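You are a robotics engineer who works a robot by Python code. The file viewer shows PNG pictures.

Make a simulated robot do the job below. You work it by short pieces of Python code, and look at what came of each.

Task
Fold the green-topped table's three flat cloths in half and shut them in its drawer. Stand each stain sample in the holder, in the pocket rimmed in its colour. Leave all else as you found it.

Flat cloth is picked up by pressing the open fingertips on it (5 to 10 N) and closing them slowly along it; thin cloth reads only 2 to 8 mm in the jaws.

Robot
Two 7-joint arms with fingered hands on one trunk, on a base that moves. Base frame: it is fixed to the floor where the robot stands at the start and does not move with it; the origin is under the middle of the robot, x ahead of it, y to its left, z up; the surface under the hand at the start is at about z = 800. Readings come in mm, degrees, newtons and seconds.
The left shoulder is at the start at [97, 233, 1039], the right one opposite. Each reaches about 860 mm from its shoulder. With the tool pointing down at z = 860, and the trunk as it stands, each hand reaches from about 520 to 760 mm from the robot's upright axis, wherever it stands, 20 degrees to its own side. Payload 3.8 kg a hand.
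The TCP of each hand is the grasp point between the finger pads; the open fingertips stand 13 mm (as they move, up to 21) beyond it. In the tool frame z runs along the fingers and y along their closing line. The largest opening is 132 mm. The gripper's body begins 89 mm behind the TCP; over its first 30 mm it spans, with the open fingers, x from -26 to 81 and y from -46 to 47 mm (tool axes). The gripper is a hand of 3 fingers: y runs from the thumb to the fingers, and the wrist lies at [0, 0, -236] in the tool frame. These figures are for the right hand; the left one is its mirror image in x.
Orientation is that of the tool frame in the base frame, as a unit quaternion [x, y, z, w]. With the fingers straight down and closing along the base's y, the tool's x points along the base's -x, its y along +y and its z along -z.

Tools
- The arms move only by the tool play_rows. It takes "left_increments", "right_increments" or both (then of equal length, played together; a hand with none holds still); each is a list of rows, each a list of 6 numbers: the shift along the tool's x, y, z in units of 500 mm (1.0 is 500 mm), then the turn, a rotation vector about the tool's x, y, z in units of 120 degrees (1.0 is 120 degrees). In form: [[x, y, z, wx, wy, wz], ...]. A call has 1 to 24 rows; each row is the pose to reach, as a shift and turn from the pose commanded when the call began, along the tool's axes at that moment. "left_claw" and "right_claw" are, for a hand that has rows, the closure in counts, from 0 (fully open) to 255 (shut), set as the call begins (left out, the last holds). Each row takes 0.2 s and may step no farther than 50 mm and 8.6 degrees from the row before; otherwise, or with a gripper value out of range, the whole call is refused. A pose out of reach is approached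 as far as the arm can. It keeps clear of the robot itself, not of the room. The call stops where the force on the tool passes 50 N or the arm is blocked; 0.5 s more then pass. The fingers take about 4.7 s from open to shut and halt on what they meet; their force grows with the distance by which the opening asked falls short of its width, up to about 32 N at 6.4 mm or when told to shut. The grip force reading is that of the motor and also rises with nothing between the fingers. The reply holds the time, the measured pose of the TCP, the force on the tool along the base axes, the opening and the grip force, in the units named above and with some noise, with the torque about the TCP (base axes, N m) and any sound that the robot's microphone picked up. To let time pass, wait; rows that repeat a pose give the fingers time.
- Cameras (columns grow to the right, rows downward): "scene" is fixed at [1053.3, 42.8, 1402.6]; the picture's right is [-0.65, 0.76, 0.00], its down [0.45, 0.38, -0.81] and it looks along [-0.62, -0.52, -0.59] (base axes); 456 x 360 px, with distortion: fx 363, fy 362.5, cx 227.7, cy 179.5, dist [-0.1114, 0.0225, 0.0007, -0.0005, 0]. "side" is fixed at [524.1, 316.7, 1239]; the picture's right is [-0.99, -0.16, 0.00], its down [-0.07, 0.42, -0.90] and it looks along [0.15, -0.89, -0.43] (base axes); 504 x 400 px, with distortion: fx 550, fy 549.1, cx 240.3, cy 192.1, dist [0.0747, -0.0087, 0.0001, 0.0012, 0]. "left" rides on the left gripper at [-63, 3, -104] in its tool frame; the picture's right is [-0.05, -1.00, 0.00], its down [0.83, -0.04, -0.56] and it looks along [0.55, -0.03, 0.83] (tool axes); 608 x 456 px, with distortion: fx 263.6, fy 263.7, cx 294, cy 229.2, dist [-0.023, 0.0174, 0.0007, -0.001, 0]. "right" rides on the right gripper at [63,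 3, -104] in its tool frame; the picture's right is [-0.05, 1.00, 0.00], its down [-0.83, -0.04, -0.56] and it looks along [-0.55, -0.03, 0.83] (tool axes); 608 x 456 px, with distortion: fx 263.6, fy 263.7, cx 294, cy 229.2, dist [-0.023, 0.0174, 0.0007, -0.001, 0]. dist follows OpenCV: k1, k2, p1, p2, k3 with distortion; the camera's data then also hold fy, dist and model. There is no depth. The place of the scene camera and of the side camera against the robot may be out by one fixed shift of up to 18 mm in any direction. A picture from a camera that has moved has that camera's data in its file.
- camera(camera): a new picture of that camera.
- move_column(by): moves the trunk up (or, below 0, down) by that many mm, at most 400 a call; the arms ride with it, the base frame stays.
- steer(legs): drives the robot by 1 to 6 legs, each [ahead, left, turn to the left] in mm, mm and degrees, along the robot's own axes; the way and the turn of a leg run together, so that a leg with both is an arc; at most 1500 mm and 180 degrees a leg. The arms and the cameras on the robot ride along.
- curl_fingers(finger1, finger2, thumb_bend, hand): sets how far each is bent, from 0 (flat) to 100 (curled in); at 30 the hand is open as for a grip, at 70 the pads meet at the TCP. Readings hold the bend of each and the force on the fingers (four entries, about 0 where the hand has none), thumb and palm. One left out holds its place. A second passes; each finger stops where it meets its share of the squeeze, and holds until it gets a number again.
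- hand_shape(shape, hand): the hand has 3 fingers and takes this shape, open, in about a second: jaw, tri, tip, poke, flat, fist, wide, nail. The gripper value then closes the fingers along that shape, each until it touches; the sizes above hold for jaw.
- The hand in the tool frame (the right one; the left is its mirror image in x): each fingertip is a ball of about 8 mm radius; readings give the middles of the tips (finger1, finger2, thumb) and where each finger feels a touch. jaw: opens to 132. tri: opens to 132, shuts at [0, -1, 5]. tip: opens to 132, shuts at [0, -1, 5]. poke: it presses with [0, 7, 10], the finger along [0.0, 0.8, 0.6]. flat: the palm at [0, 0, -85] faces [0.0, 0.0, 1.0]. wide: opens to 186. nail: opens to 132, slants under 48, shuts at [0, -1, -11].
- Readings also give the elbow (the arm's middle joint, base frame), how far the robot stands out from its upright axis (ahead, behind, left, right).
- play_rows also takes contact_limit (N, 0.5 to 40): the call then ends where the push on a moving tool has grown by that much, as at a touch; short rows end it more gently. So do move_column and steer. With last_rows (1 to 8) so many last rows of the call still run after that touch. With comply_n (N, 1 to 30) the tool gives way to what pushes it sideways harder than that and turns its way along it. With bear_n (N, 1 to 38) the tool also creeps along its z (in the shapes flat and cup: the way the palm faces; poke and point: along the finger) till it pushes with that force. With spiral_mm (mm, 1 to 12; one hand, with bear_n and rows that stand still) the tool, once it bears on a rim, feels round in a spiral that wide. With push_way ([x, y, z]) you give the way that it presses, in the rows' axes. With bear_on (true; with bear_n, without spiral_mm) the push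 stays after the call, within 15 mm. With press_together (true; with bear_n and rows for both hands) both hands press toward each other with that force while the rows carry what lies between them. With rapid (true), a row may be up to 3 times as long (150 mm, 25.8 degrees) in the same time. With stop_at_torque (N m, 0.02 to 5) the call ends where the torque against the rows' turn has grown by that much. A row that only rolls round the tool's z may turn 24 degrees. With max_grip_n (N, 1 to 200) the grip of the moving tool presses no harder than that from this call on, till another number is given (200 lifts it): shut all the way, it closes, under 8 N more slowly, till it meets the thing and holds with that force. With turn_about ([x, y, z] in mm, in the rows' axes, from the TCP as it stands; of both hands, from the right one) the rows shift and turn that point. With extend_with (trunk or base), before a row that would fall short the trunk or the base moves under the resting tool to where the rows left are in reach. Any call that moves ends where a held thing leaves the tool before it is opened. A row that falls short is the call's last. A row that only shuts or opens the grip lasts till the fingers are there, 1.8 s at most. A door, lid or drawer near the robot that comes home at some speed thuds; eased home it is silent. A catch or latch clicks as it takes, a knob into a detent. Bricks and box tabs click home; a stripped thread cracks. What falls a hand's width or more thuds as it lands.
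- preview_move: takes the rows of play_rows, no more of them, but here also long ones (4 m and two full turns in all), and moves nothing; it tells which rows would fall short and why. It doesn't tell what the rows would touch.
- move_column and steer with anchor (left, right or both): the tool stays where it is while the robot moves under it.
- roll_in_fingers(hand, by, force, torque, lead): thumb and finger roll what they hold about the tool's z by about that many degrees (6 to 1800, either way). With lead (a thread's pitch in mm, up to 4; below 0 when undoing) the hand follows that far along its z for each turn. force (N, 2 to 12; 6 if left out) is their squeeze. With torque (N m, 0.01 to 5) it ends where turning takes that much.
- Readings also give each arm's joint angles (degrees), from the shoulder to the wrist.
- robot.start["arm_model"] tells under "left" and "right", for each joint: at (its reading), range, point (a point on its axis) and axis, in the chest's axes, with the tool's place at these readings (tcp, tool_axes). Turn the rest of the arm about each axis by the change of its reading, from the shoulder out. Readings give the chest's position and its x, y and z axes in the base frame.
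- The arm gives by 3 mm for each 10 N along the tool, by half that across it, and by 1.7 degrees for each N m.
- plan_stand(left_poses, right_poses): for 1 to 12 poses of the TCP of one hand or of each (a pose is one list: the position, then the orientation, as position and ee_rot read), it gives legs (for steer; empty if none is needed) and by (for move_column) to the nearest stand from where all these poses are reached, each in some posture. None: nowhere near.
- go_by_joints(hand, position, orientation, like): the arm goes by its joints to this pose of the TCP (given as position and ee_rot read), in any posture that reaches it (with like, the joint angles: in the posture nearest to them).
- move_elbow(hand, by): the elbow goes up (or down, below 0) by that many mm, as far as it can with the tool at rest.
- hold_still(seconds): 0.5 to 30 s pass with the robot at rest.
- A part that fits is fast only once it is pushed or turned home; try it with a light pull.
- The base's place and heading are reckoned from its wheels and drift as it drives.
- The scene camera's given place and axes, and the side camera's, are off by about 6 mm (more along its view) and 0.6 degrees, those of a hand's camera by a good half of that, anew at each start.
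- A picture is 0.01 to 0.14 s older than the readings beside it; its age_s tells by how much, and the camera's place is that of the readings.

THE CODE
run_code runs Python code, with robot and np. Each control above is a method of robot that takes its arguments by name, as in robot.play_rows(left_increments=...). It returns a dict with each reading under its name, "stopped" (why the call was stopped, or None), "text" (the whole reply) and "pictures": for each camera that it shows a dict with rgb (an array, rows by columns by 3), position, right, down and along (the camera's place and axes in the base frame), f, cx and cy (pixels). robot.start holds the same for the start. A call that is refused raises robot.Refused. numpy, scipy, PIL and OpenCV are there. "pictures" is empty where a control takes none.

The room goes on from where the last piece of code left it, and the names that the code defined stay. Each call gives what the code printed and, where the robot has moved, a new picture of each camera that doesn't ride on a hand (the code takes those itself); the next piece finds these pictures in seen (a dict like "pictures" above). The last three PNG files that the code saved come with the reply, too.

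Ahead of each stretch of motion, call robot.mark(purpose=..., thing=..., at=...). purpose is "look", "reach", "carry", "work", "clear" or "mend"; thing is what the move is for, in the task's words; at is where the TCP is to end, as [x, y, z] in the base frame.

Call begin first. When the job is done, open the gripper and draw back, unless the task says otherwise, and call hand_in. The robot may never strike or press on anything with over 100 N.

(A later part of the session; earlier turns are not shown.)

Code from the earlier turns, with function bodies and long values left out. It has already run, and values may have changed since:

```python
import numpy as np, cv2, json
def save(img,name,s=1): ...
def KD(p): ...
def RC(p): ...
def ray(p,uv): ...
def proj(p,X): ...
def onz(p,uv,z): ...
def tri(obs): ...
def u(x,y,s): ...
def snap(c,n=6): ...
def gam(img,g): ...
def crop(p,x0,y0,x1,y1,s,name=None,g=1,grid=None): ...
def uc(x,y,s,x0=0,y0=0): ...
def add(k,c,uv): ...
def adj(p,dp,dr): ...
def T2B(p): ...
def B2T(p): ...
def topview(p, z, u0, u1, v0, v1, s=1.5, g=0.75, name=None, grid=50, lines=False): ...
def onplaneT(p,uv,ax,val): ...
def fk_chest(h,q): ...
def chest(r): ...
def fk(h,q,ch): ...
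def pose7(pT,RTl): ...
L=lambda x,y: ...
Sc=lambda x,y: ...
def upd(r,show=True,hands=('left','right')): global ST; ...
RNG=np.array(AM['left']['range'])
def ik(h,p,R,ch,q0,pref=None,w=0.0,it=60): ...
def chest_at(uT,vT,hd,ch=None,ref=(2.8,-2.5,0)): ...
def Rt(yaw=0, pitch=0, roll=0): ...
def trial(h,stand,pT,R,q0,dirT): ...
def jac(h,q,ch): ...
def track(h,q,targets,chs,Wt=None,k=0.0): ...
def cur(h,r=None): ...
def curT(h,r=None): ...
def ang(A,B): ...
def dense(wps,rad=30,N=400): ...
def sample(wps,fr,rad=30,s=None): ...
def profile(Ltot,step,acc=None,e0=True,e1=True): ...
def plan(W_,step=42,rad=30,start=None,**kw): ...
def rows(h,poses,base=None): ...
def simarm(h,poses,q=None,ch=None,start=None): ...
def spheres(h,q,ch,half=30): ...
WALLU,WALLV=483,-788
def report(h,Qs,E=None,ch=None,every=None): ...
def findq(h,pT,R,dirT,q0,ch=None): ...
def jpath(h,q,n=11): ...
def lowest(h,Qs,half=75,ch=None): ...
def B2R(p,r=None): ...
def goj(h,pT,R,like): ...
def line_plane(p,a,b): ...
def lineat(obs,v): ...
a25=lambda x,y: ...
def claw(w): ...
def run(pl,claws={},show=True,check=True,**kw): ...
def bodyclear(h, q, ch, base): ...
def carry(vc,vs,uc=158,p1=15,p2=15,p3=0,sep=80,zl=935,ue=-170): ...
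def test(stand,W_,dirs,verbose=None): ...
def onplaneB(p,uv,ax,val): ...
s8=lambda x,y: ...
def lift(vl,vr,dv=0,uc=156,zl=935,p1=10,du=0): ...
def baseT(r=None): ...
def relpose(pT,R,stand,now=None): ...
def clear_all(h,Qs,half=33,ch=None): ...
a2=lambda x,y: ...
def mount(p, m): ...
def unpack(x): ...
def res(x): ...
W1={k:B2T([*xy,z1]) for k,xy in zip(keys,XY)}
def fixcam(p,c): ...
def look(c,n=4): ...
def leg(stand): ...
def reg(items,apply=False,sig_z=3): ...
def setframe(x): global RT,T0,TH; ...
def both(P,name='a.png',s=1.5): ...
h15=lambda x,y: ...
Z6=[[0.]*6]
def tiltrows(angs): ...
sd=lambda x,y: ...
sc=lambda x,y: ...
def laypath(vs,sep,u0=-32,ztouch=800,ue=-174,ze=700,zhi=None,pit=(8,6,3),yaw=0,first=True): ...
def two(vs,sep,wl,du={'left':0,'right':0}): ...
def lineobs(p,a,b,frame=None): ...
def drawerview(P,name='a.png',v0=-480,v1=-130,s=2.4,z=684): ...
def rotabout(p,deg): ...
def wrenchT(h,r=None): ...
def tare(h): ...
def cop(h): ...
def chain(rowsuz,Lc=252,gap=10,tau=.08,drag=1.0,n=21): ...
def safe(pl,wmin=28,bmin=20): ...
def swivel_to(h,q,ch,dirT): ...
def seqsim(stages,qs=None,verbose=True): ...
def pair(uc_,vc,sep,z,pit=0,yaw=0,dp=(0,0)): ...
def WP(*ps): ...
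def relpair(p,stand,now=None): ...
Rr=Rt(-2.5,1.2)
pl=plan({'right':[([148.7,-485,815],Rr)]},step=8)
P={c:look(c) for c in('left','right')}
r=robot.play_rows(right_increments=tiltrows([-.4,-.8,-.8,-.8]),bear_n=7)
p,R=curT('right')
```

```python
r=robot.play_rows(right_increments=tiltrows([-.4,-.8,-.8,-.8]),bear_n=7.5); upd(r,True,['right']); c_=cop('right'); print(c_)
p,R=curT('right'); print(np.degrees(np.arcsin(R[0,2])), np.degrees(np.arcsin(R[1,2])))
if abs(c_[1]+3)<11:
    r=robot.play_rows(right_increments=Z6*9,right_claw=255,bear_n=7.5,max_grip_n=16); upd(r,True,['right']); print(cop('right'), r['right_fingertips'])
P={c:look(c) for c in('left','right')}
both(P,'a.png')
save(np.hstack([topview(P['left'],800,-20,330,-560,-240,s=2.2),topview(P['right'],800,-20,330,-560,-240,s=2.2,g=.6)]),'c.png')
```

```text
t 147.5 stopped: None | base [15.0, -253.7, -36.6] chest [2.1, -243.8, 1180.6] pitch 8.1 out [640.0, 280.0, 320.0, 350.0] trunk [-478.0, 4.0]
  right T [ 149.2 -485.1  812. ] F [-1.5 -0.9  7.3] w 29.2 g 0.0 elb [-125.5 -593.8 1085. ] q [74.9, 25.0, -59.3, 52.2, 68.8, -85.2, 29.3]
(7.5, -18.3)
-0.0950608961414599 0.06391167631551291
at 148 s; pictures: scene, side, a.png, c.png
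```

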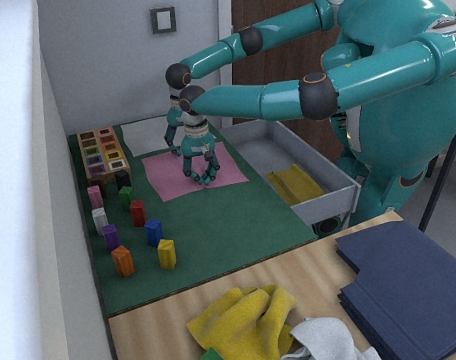

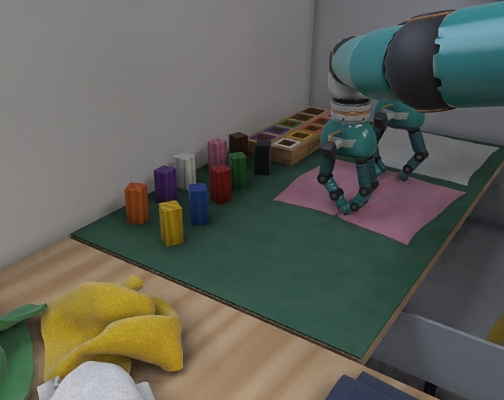

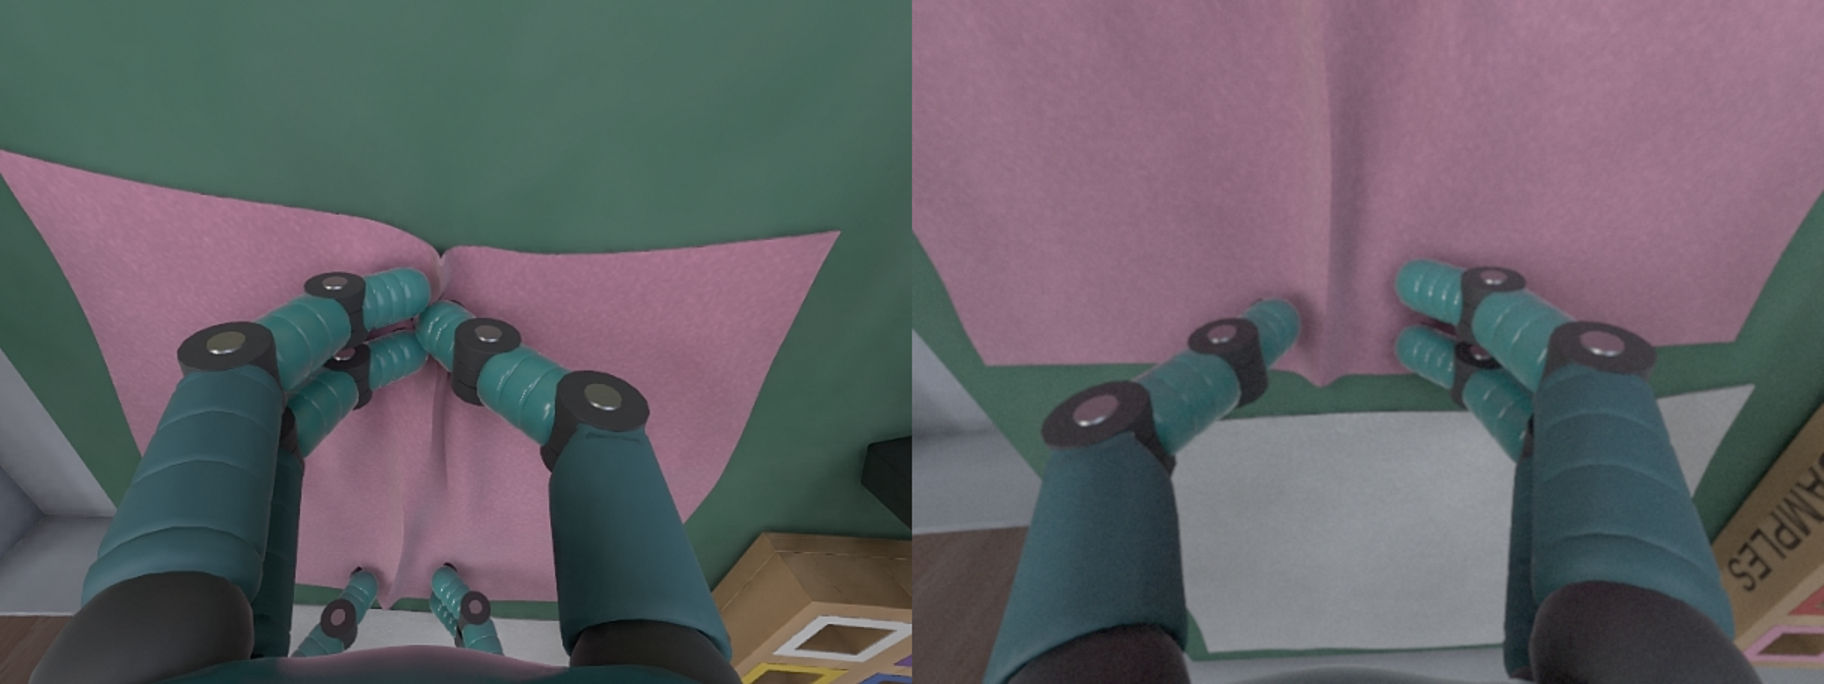

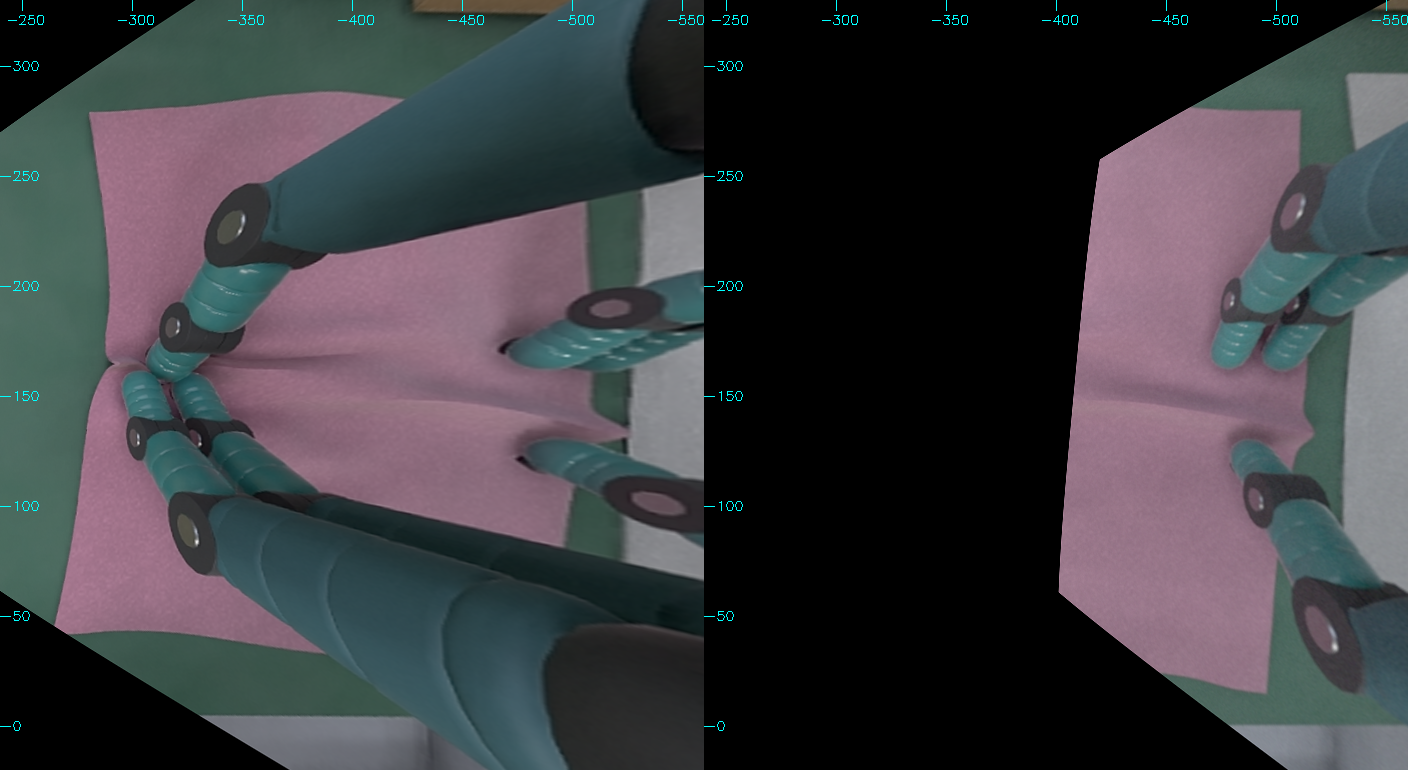

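```python
r=robot.play_rows(right_increments=tiltrows([-.7,-1.3,-1.3,-1.3]),bear_n=8); upd(r,True,['right']); c_=cop('right'); print(c_)
p,R=curT('right'); print(np.degrees(np.arcsin(R[0,2])), np.degrees(np.arcsin(R[1,2])))
if abs(c_[1]+2)<12:
    r=robot.play_rows(right_increments=Z6*9,right_claw=255,bear_n=8,max_grip_n=16); upd(r,True,['right']); print(cop('right'), r['right_fingertips'])
P={c:look(c) for c in('left','right')}
both(P,'a.png')
save(np.hstack([topview(P['left'],800,-20,330,-560,-240,s=2.2),topview(P['right'],800,-20,330,-560,-240,s=2.2,g=.6)]),'c.png')
```

```text
t 148.6 stopped: None | base [15.0, -253.7, -36.6] chest [2.1, -243.8, 1180.6] pitch 8.1 out [650.0, 280.0, 320.0, 350.0] trunk [-478.0, 4.0]
  right T [ 149.9 -484.9  811.7] F [-0.7 -2.   8.5] w 30.4 g 0.0 elb [-123.5 -588.7 1086. ] q [75.4, 24.2, -59.3, 50.2, 69.1, -85.6, 28.3]
(8.7, 11.0)
-0.8899058579037405 -0.09182881803598945
at 149 s; pictures: scene, side, a.png, c.png
```

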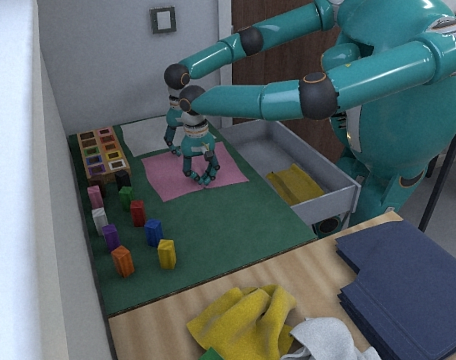

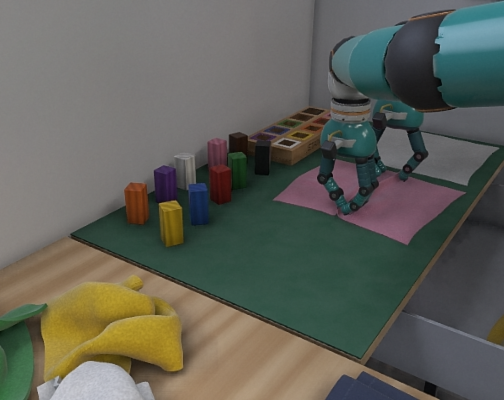

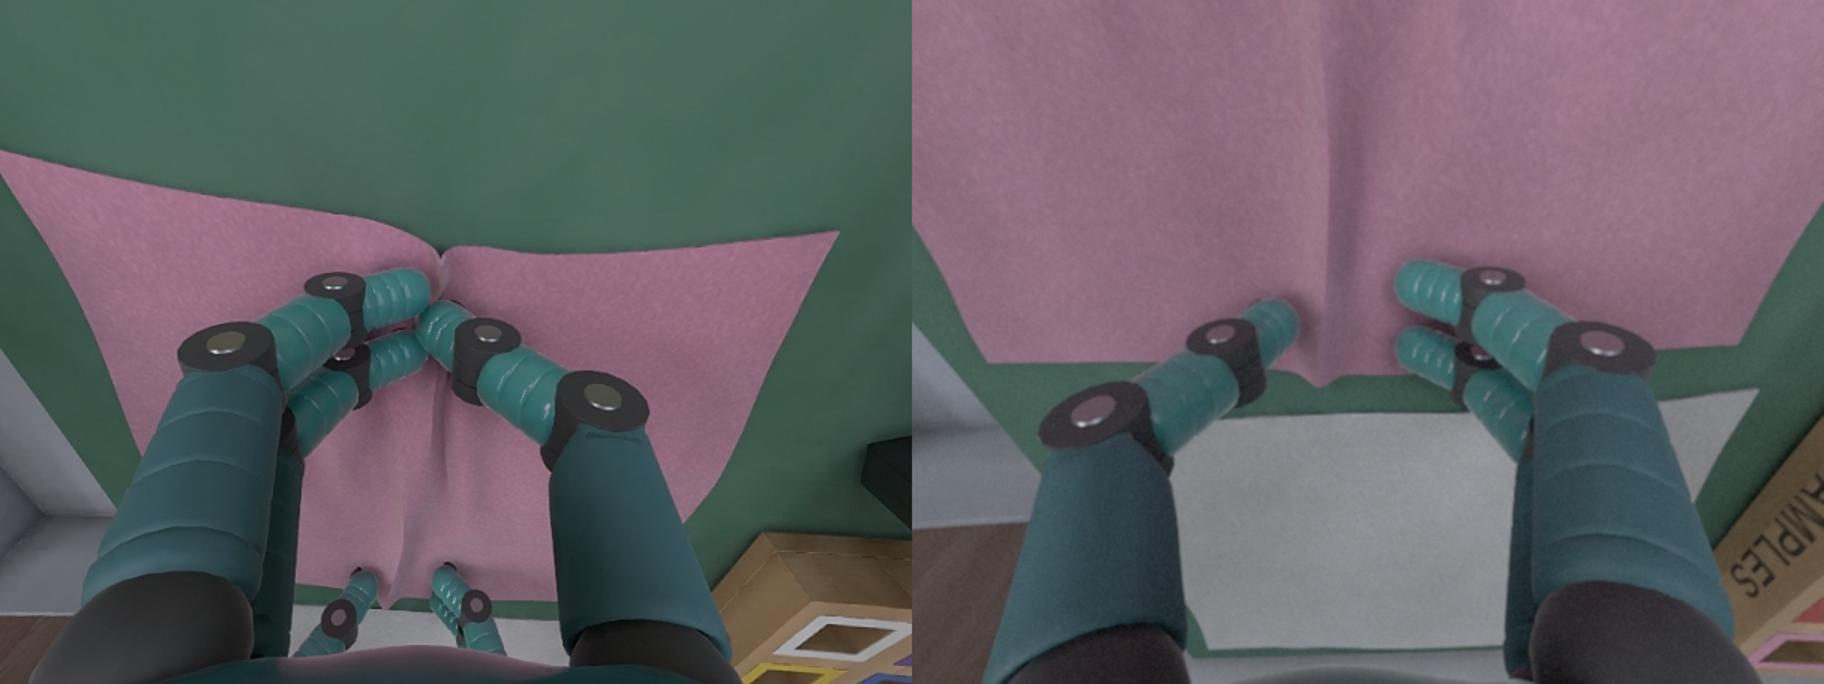

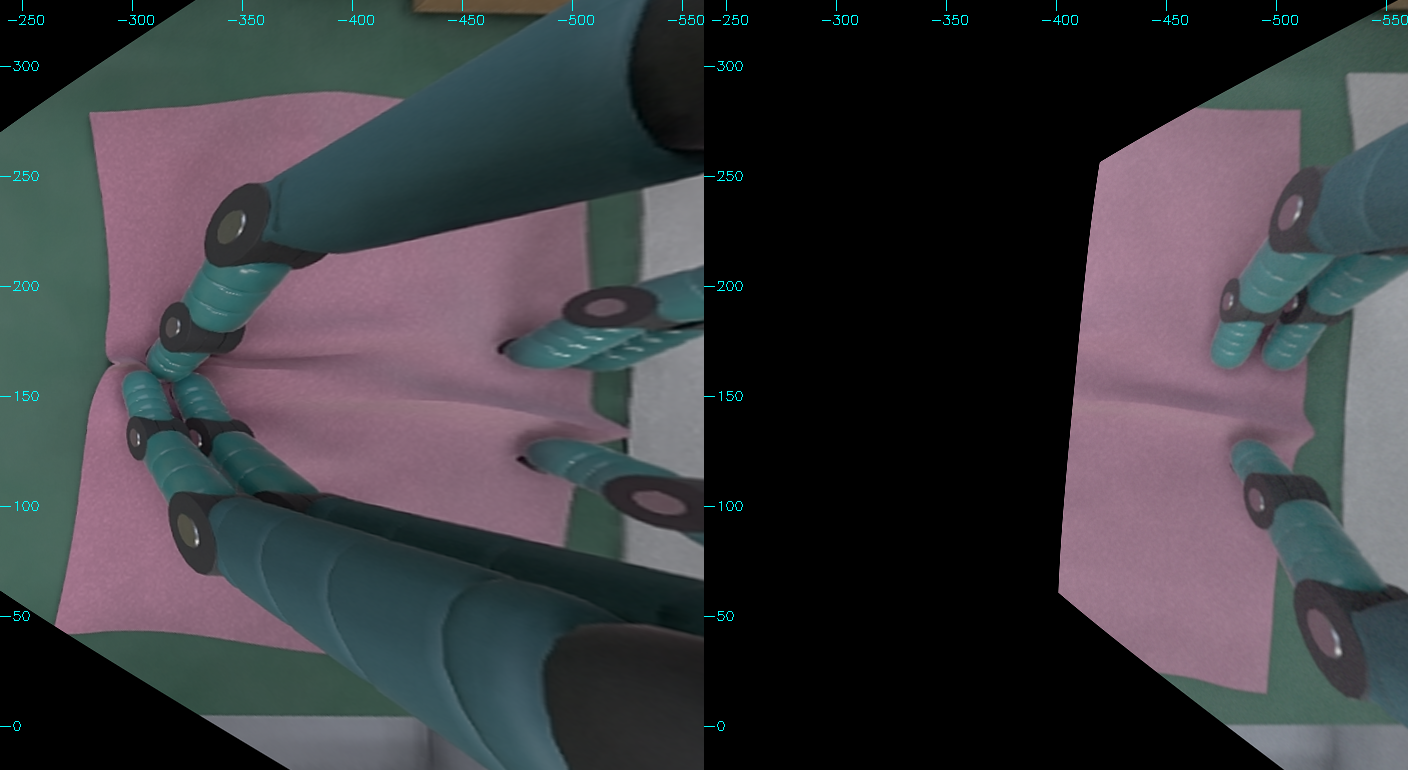

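```python
r=robot.play_rows(right_increments=tiltrows([.4,.55,.7,.85,1,1.1,1.2,1.2,1.2]),right_claw=255,bear_n=8,max_grip_n=16); upd(r,True,['right']); print(cop('right'), r['right_fingertips'])
P={c:look(c) for c in('left','right')}
both(P,'a.png')
save(np.hstack([topview(P['left'],800,-20,330,-560,-240,s=2.2),topview(P['right'],800,-20,330,-560,-240,s=2.2,g=.6)]),'c.png')
```

```text
t 150.9 stopped: None | base [15.1, -253.7, -36.6] chest [2.3, -243.9, 1180.7] pitch 8.1 out [640.0, 280.0, 320.0, 350.0] trunk [-478.0, 4.0]
  right T [ 150.5 -484.6  810.2] F [ 1.  -0.5  7.6] w 4.3 g 15.9 elb [-125.9 -593.  1084. ] q [74.8, 24.8, -59.2, 51.9, 68.6, -84.8, 29.4]
(7.8, 9.4) [[11.2, 10.6, 4.1], [-12.4, 11.5, 3.6], [-0.5, -0.1, -0.2]]
at 151 s; pictures: scene, side, a.png, c.png
```

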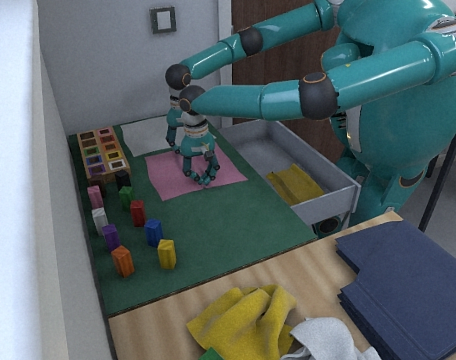

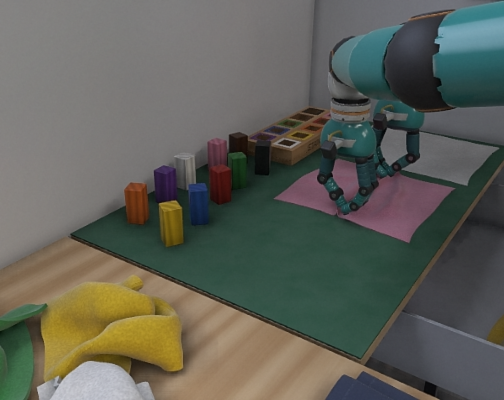

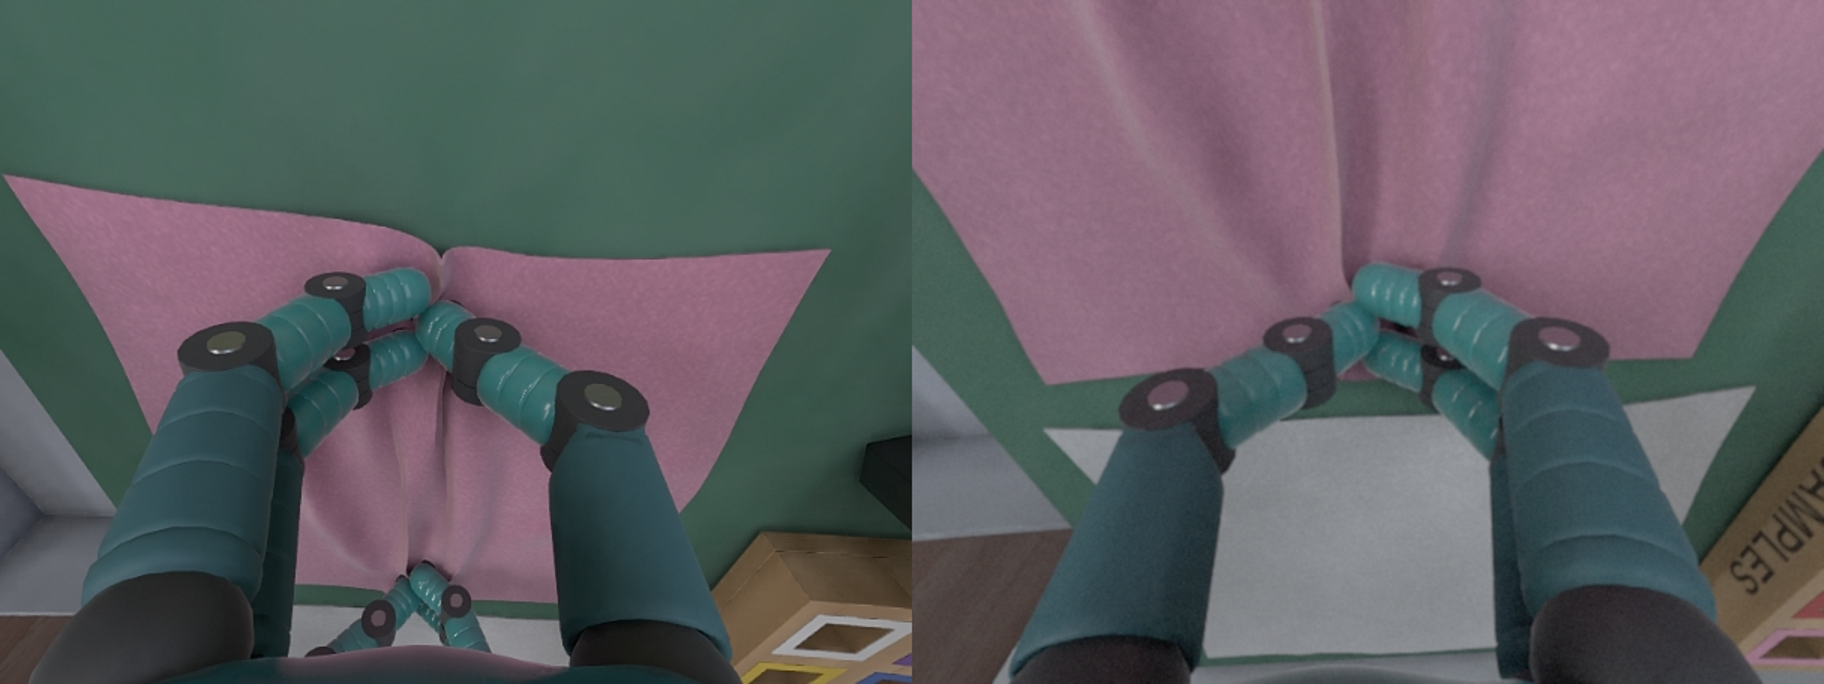

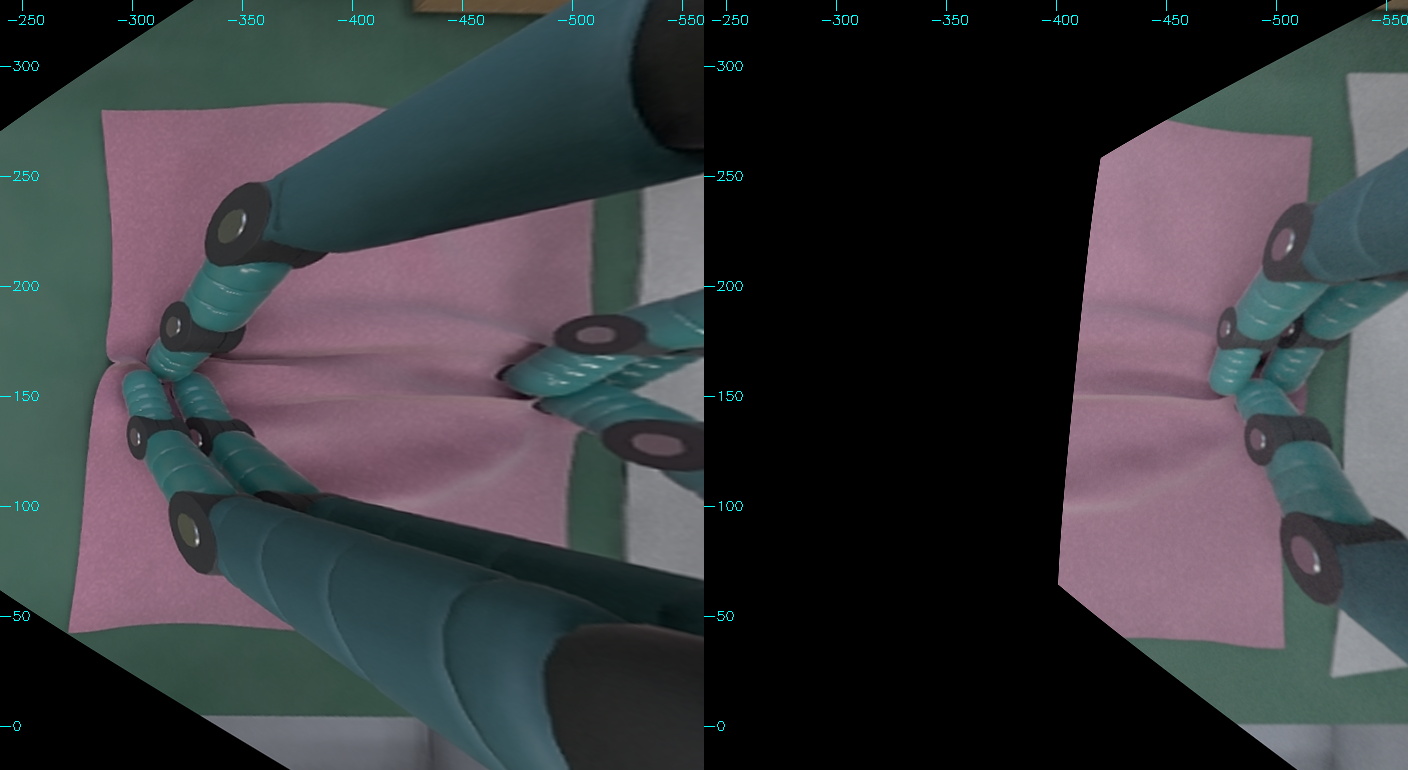

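```python
print(W1, WALLV, WALLU, RNG, baseT(), globals().get('L2'))
```

```text
{'tFL': array([  0.5,   0.8, 797.7]), 'tBL': array([480.4,   1.6, 797.7]), 'y1': array([ 24.3, -12.3, 799.2]), 'y2': array([303.3, -20. , 799.2]), 'y3': array([ 297. , -255.9,  799.2]), 'y4': array([  18.7, -247.5,  799.2]), 'p1': array([  22. , -269.3,  799.2]), 'p2': array([ 300.8, -277.1,  799.2]), 'p3': array([ 295.2, -511.6,  799.2]), 'p4': array([  17.7, -502.4,  799.2]), 'g2': array([ 299. , -532.1,  799.2]), 'g3': array([ 294.4, -764.7,  799.2]), 'tFR': array([  -3.2, -779.7,  797.7]), 'g1': array([  19.5, -523.2,  799.2]), 'g4': array([  14.7, -757.2,  799.2])} -788 483 [[ -66.  170.]
 [ -23.  147.]
 [-147.  147.]
 [   2.  144.]
 [-164.  164.]
 [-115.  115.]
 [-172.  172.]] [-390.6 -254.3  -11.9] (-560, -255, -19)
at 151 s; pictures: none, as the robot has not moved
```

```python
now=baseT()
for L2 in [(-530,-230,-24),(-530,-245,-20),(-535,-260,-16)]:
    hang=pair(-45,-497,88,950)
    rel=relpair(hang,L2); print({h:rel[h][0].round() for h in rel})
    up=pair(156,-398,88,880,yaw=-1)
    W1_=WP(up,rel)
    W2_=WP(pair(-52,-497,88,925),pair(-50,-497,88,870),pair(-30,-497,88,832),pair(-32,-497,88,818),pair(-70,-497,88,797),pair(-158,-497,88,714),pair(-172,-497,88,703),pair(-175,-497,88,800))
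    q=seqsim([('lift',now,W1_,{}),('lay',L2,W2_,{})])
```

```text
{'left': array([ 121., -328.,  950.]), 'right': array([ 158., -500.,  950.])}
-- lift [-390.6 -254.3  -11.9] from {'left': [167.0, -310.0, 808.0], 'right': [153.0, -483.0, 808.0]}
  body 219 left n 8 walls {'right': (422, 'fore', 7), 'back': (254, 'fing', 0)} min joint margin [79. 46. 73. 52. 66. 23. 86.] err 0.0 max dq 6 end q [ 91.  31. -69.  75. -94.  92.  86.] elbow [  10.  -50. 1178.]
  body 229 right n 8 walls {'right': (101, 'upper', 7), 'back': (262, 'fing', 7)} min joint margin [ 85.  48.  88.  51.  89.  17. 142.] err 0.0 max dq 4 end q [ 85.  32. -55.  59.  75. -98.  17.] elbow [-115. -617. 1153.]
-- lay (-530, -230, -24) from {'left': [-45.0, -409.0, 950.0], 'right': [-45.0, -585.0, 950.0]}
  body 156 left n 19 walls {'right': (341, 'fore', 0), 'back': (453, 'fing', 5)} min joint margin [80. 42. 64. 52. 50. 24. 65.] err 0.0 max dq 4 end q [  77.   24.  -78.   92. -108.   82.  107.] elbow [-116. -120. 1086.]
  body 226 right n 19 walls {'right': (4, 'upper', 18), 'back': (453, 'fing', 5)} min joint margin [ 86.  47.  84.  43.  89.  18. 141.] err 0.0 max dq 8 end q [ 61.  46. -59.  93.  68. -87.  31.] elbow [-444. -714. 1064.]
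{'left': array([ 113., -348.,  950.]), 'right': array([ 137., -523.,  950.])}
-- lift [-390.6 -254.3  -11.9] from {'left': [167.0, -310.0, 808.0], 'right': [153.0, -483.0, 808.0]}
  body 219 left n 9 walls {'right': (402, 'hand', 8), 'back': (254, 'fing', 0)} min joint margin [78. 46. 73. 52. 66. 23. 89.] err 0.0 max dq 5 end q [ 92.  28. -69.  73. -94.  92.  83.] elbow [   8.  -68. 1179.]
  body 229 right n 9 walls {'right': (69, 'upper', 8), 'back': (267, 'fing', 2)} min joint margin [ 88.  48.  88.  51.  88.  16. 142.] err 0.0 max dq 2 end q [ 82.  38. -54.  67.  76. -99.  23.] elbow [-131. -649. 1147.]
-- lay (-530, -245, -20) from {'left': [-45.0, -409.0, 950.0], 'right': [-45.0, -585.0, 950.0]}
  body 150 left n 19 walls {'right': (341, 'fore', 0), 'back': (453, 'fing', 5)} min joint margin [79. 40. 63. 53. 50. 24. 67.] err 0.0 max dq 4 end q [  78.   22.  -79.   91. -108.   82.  105.] elbow [-128. -118. 1086.]
  body 230 right n 19 walls {'right': (-18, 'upper', 18), 'back': (453, 'fing', 5)} min joint margin [ 89.  53.  85.  46.  88.  17. 136.] err 0.0 max dq 7 end q [ 58.  50. -58.  98.  68. -87.  36.] elbow [-432. -736. 1064.]
{'left': array([ 109., -368.,  950.]), 'right': array([ 121., -543.,  950.])}
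-- lift [-390.6 -254.3  -11.9] from {'left': [167.0, -310.0, 808.0], 'right': [153.0, -483.0, 808.0]}
  body 215 left n 9 walls {'right': (382, 'fore', 8), 'back': (254, 'fing', 0)} min joint margin [77. 46. 73. 52. 66. 23. 93.] err 0.0 max dq 4 end q [ 93.  25. -69.  70. -94.  92.  79.] elbow [   5.  -88. 1179.]
  body 229 right n 9 walls {'right': (47, 'upper', 8), 'back': (267, 'fing', 2)} min joint margin [ 91.  48.  88.  51.  87.  15. 142.] err 0.0 max dq 4 end q [  79.   42.  -53.   72.   77. -100.   27.] elbow [-146. -671. 1144.]
-- lay (-535, -260, -16) from {'left': [-45.0, -409.0, 950.0], 'right': [-45.0, -585.0, 950.0]}
  body 145 left n 19 walls {'right': (341, 'fore', 0), 'back': (453, 'fing', 5)} min joint margin [78. 39. 63. 54. 50. 24. 71.] err 0.0 max dq 5 end q [  79.   21.  -79.   90. -108.   82.  101.] elbow [-145. -116. 1087.]
  body 234 right n 19 walls {'right': (-36, 'upper', 18), 'back': (453, 'fing', 5)} min joint margin [ 92.  58.  85.  42.  88.  16. 132.] err 0.0 max dq 6 end q [ 56.  53. -57. 102.  68. -87.  40.] elbow [-420. -754. 1065.]
at 151 s; pictures: none, as the robot has not moved
```

```python
for L2,vc,el in [((-530,-230,-24),-495,{'right':[0,-1,-.6]}),((-530,-230,-24),-495,{'right':[0,-1,-1]}),((-540,-200,-28),-495,{}),((-550,-190,-30),-495,{})]:
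    hang=pair(-48,vc,88,945)
    rel=relpair(hang,L2); print({h:rel[h][0].round() for h in rel})
    up=pair(156,-398,88,880,yaw=-1)
    W1_=WP(up,rel)
    W2_=WP(pair(-52,vc,88,925),pair(-50,vc,88,870),pair(-30,vc,88,832),pair(-32,vc,88,818),pair(-70,vc,88,797),pair(-158,vc,88,714),pair(-172,vc,88,703),pair(-175,vc,88,800))
    q=seqsim([('lift',now,W1_,{}),('lay',L2,W2_,el)])
```

```text
{'left': array([ 118., -326.,  945.]), 'right': array([ 155., -498.,  945.])}
-- lift [-390.6 -254.3  -11.9] from {'left': [167.0, -310.0, 808.0], 'right': [153.0, -483.0, 808.0]}
  body 219 left n 8 walls {'right': (424, 'hand', 7), 'back': (254, 'fing', 0)} min joint margin [80. 46. 73. 52. 66. 23. 85.] err 0.0 max dq 7 end q [ 90.  32. -69.  76. -94.  92.  87.] elbow [  10.  -48. 1175.]
  body 229 right n 8 walls {'right': (98, 'upper', 7), 'back': (265, 'fing', 7)} min joint margin [ 86.  48.  88.  51.  89.  17. 142.] err 0.0 max dq 4 end q [ 84.  33. -56.  60.  75. -98.  18.] elbow [-117. -620. 1150.]
-- lay (-530, -230, -24) from {'left': [-48.0, -407.0, 945.0], 'right': [-48.0, -583.0, 945.0]}
  body 157 left n 19 walls {'right': (343, 'fore', 0), 'back': (454, 'fing', 5)} min joint margin [80. 43. 64. 52. 50. 24. 65.] err 0.0 max dq 4 end q [  77.   25.  -78.   92. -108.   82.  107.] elbow [-116. -118. 1086.]
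  body 209 right n 19 walls {'right': (29, 'upper', 18), 'back': (454, 'fing', 5)} min joint margin [ 92.  43.  99.  43. 102.  11. 146.] err 0.0 max dq 8 end q [ 52.  39. -44.  92.  58. -97.  26.] elbow [-454. -689. 1013.]
{'left': array([ 118., -326.,  945.]), 'right': array([ 155., -498.,  945.])}
-- lift [-390.6 -254.3  -11.9] from {'left': [167.0, -310.0, 808.0], 'right': [153.0, -483.0, 808.0]}
  body 219 left n 8 walls {'right': (424, 'hand', 7), 'back': (254, 'fing', 0)} min joint margin [80. 46. 73. 52. 66. 23. 85.] err 0.0 max dq 7 end q [ 90.  32. -69.  76. -94.  92.  87.] elbow [  10.  -48. 1175.]
  body 229 right n 8 walls {'right': (98, 'upper', 7), 'back': (265, 'fing', 7)} min joint margin [ 86.  48.  88.  51.  89.  17. 142.] err 0.0 max dq 4 end q [ 84.  33. -56.  60.  75. -98.  18.] elbow [-117. -620. 1150.]
-- lay (-530, -230, -24) from {'left': [-48.0, -407.0, 945.0], 'right': [-48.0, -583.0, 945.0]}
  body 157 left n 19 walls {'right': (343, 'fore', 0), 'back': (454, 'fing', 5)} min joint margin [80. 43. 64. 52. 50. 24. 65.] err 0.0 max dq 4 end q [  77.   25.  -78.   92. -108.   82.  107.] elbow [-116. -118. 1086.]
  body 189 right n 19 walls {'right': (64, 'upper', 18), 'back': (454, 'fing', 5)} min joint margin [ 96.  39. 112.  43. 116.   5. 154.] err 0.0 max dq 8 end q [  46.   30.  -30.   92.   46. -107.   18.] elbow [-458. -654.  970.]
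{'left': array([ 140., -317.,  945.]), 'right': array([ 188., -486.,  945.])}
-- lift [-390.6 -254.3  -11.9] from {'left': [167.0, -310.0, 808.0], 'right': [153.0, -483.0, 808.0]}
  body 219 left n 9 walls {'right': (433, 'fore', 8), 'back': (254, 'fing', 0)} min joint margin [80. 46. 73. 52. 66. 24. 86.] err 0.0 max dq 5 end q [ 90.  32. -69.  72. -94.  91.  86.] elbow [  10.  -47. 1176.]
  body 229 right n 9 walls {'right': (112, 'upper', 3), 'back': (231, 'fing', 8)} min joint margin [ 81.  47.  88.  41.  90.  20. 142.] err 0.0 max dq 6 end q [ 89.  24. -57.  43.  74. -95.   6.] elbow [ -98. -570. 1163.]
-- lay (-540, -200, -28) from {'left': [-48.0, -407.0, 945.0], 'right': [-48.0, -583.0, 945.0]}
  body 163 left n 19 walls {'right': (343, 'fore', 0), 'back': (454, 'fing', 5)} min joint margin [80. 42. 65. 56. 51. 24. 65.] err 0.0 max dq 4 end q [  78.   25.  -77.   88. -107.   82.  107.] elbow [-118. -118. 1089.]
  body 201 right n 19 walls {'right': (45, 'upper', 18), 'back': (459, 'fing', 4)} min joint margin [ 81.  28.  83.   1.  90.  21. 149.] err 8.0 max dq 22 end q [ 65.  42. -60.  83.  69. -86.  23.] elbow [-459. -673. 1068.]
{'left': array([ 154., -305.,  945.]), 'right': array([ 209., -472.,  945.])}
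-- lift [-390.6 -254.3  -11.9] from {'left': [167.0, -310.0, 808.0], 'right': [153.0, -483.0, 808.0]}
  body 219 left n 9 walls {'right': (439, 'fore', 0), 'back': (254, 'fing', 0)} min joint margin [80. 46. 73. 52. 66. 24. 87.] err 0.0 max dq 5 end q [ 90.  33. -69.  70. -94.  91.  85.] elbow [  10.  -43. 1177.]
  body 229 right n 9 walls {'right': (112, 'upper', 2), 'back': (211, 'fing', 8)} min joint margin [ 75.  38.  88.  21.  90.  22. 142.] err 0.0 max dq 9 end q [ 95.  15. -58.  23.  74. -92.  -5.] elbow [ -88. -512. 1179.]
-- lay (-550, -190, -30) from {'left': [-48.0, -407.0, 945.0], 'right': [-48.0, -583.0, 945.0]}
  body 169 left n 19 walls {'right': (343, 'fore', 0), 'back': (454, 'fing', 5)} min joint margin [81. 43. 66. 57. 52. 25. 66.] err 0.0 max dq 4 end q [  78.   26.  -77.   86. -107.   81.  106.] elbow [-123. -118. 1090.]
  body 201 right n 19 walls {'right': (57, 'upper', 18), 'back': (471, 'fing', 0)} min joint margin [ 77.  27.  65.   0.  76.  23. 150.] err 49.8 max dq 28 end q [ 78.  42. -80.  77.  82. -74.  22.] elbow [-451. -661. 1122.]
at 151 s; pictures: none, as the robot has not moved
```

```python
L2=(-532,-212,-26); vc=-495
hang=pair(-48,vc,88,950)
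rel=relpair(hang,L2); print({h:rel[h][0].round() for h in rel})
up=pair(157,-398,88,880,yaw=1)
W1_=WP(up,rel)
W2_=WP(pair(-52,vc,88,925),pair(-50,vc,88,870),pair(-30,vc,88,832),pair(-32,vc,88,818),pair(-70,vc,88,797),pair(-158,vc,88,714),pair(-172,vc,88,703),pair(-165,vc,88,790))
q=seqsim([('lift',now,W1_,{}),('lay',L2,W2_,{})])
pl=plan(W1_,step=20,rad=25)
if safe(pl):
    robot.mark(purpose='work',thing='pink cloth',at=list(T2B(rel['right'][0])))
    r=run(pl,check=False)
P={c:look(c) for c in('left','right','side','scene')}
both(P,'a.png')
crop(P['side'],260,40,504,280,4,'b.png',g=.8)
crop(P['scene'],110,80,290,230,5,'c.png',g=.8)
```

```text
{'left': array([ 126., -326.,  950.]), 'right': array([ 169., -496.,  950.])}
-- lift [-390.6 -254.3  -11.9] from {'left': [167.0, -310.0, 808.0], 'right': [153.0, -483.0, 808.0]}
  body 219 left n 8 walls {'right': (424, 'fore', 7), 'back': (254, 'fing', 0)} min joint margin [79. 46. 73. 53. 66. 23. 85.] err 0.0 max dq 6 end q [ 91.  31. -69.  74. -94.  92.  87.] elbow [  10.  -50. 1178.]
  body 229 right n 8 walls {'right': (113, 'upper', 4), 'back': (250, 'fing', 7)} min joint margin [ 84.  48.  88.  51.  89.  18. 143.] err 0.0 max dq 5 end q [ 86.  30. -56.  54.  75. -97.  12.] elbow [-109. -603. 1157.]
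-- lay (-532, -212, -26) from {'left': [-48.0, -407.0, 950.0], 'right': [-48.0, -583.0, 950.0]}
  body 158 left n 18 walls {'right': (343, 'fore', 0), 'back': (454, 'fing', 5)} min joint margin [80. 42. 64. 57. 51. 24. 67.] err 0.0 max dq 4 end q [  77.   24.  -78.   87. -108.   81.  105.] elbow [-116. -118. 1083.]
  body 226 right n 18 walls {'right': (33, 'upper', 17), 'back': (454, 'fing', 5)} min joint margin [ 85.  42.  84.  33.  89.  19. 147.] err 0.0 max dq 9 end q [ 63.  43. -60.  85.  68. -85.  25.] elbow [-444. -685. 1062.]
left n 9 walls {'right': (424, 'fore', 8), 'back': (255, 'fing', 0)} min joint margin [79. 46. 73. 52. 66. 23. 86.] err 0.0 max dq 5 end q [ 91.  31. -69.  73. -94.  92.  86.] elbow [   7.  -51. 1179.]
   body 217
right n 9 walls {'right': (117, 'upper', 5), 'back': (250, 'fing', 8)} min joint margin [ 83.  48.  88.  50.  89.  18. 143.] err 0.0 max dq 4 end q [ 87.  29. -56.  52.  75. -97.  12.] elbow [-110. -599. 1159.]
   body 227
safe
t 152.9 stopped: stopped in row 8 (right hand): the held thing left the tool; the commanded pose is now the measured one | base [15.0, -253.7, -36.6] chest [2.8, -244.5, 1180.4] pitch 8.2 out [650.0, 280.0, 350.0, 360.0] trunk [-477.0, 4.0]
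  left T [ 134.6 -321.3  929.9] F [-0.1  0.  -1. ] w 1.6 g 16.3 elb [   8.2  -51.8 1169.1] q [89.5, 30.8, -70.0, 71.5, -94.5, 90.0, 80.9]
  right T [ 165.9 -494.5  926.6] F [-0.6 -0.5 -0.5] w 0.0 g 16.0 elb [-112.8 -600.1 1142.9] q [84.0, 28.5, -55.2, 53.2, 72.9, -95.8, 15.9]
at 154 s; pictures: scene, side, a.png, b.png, c.png
```

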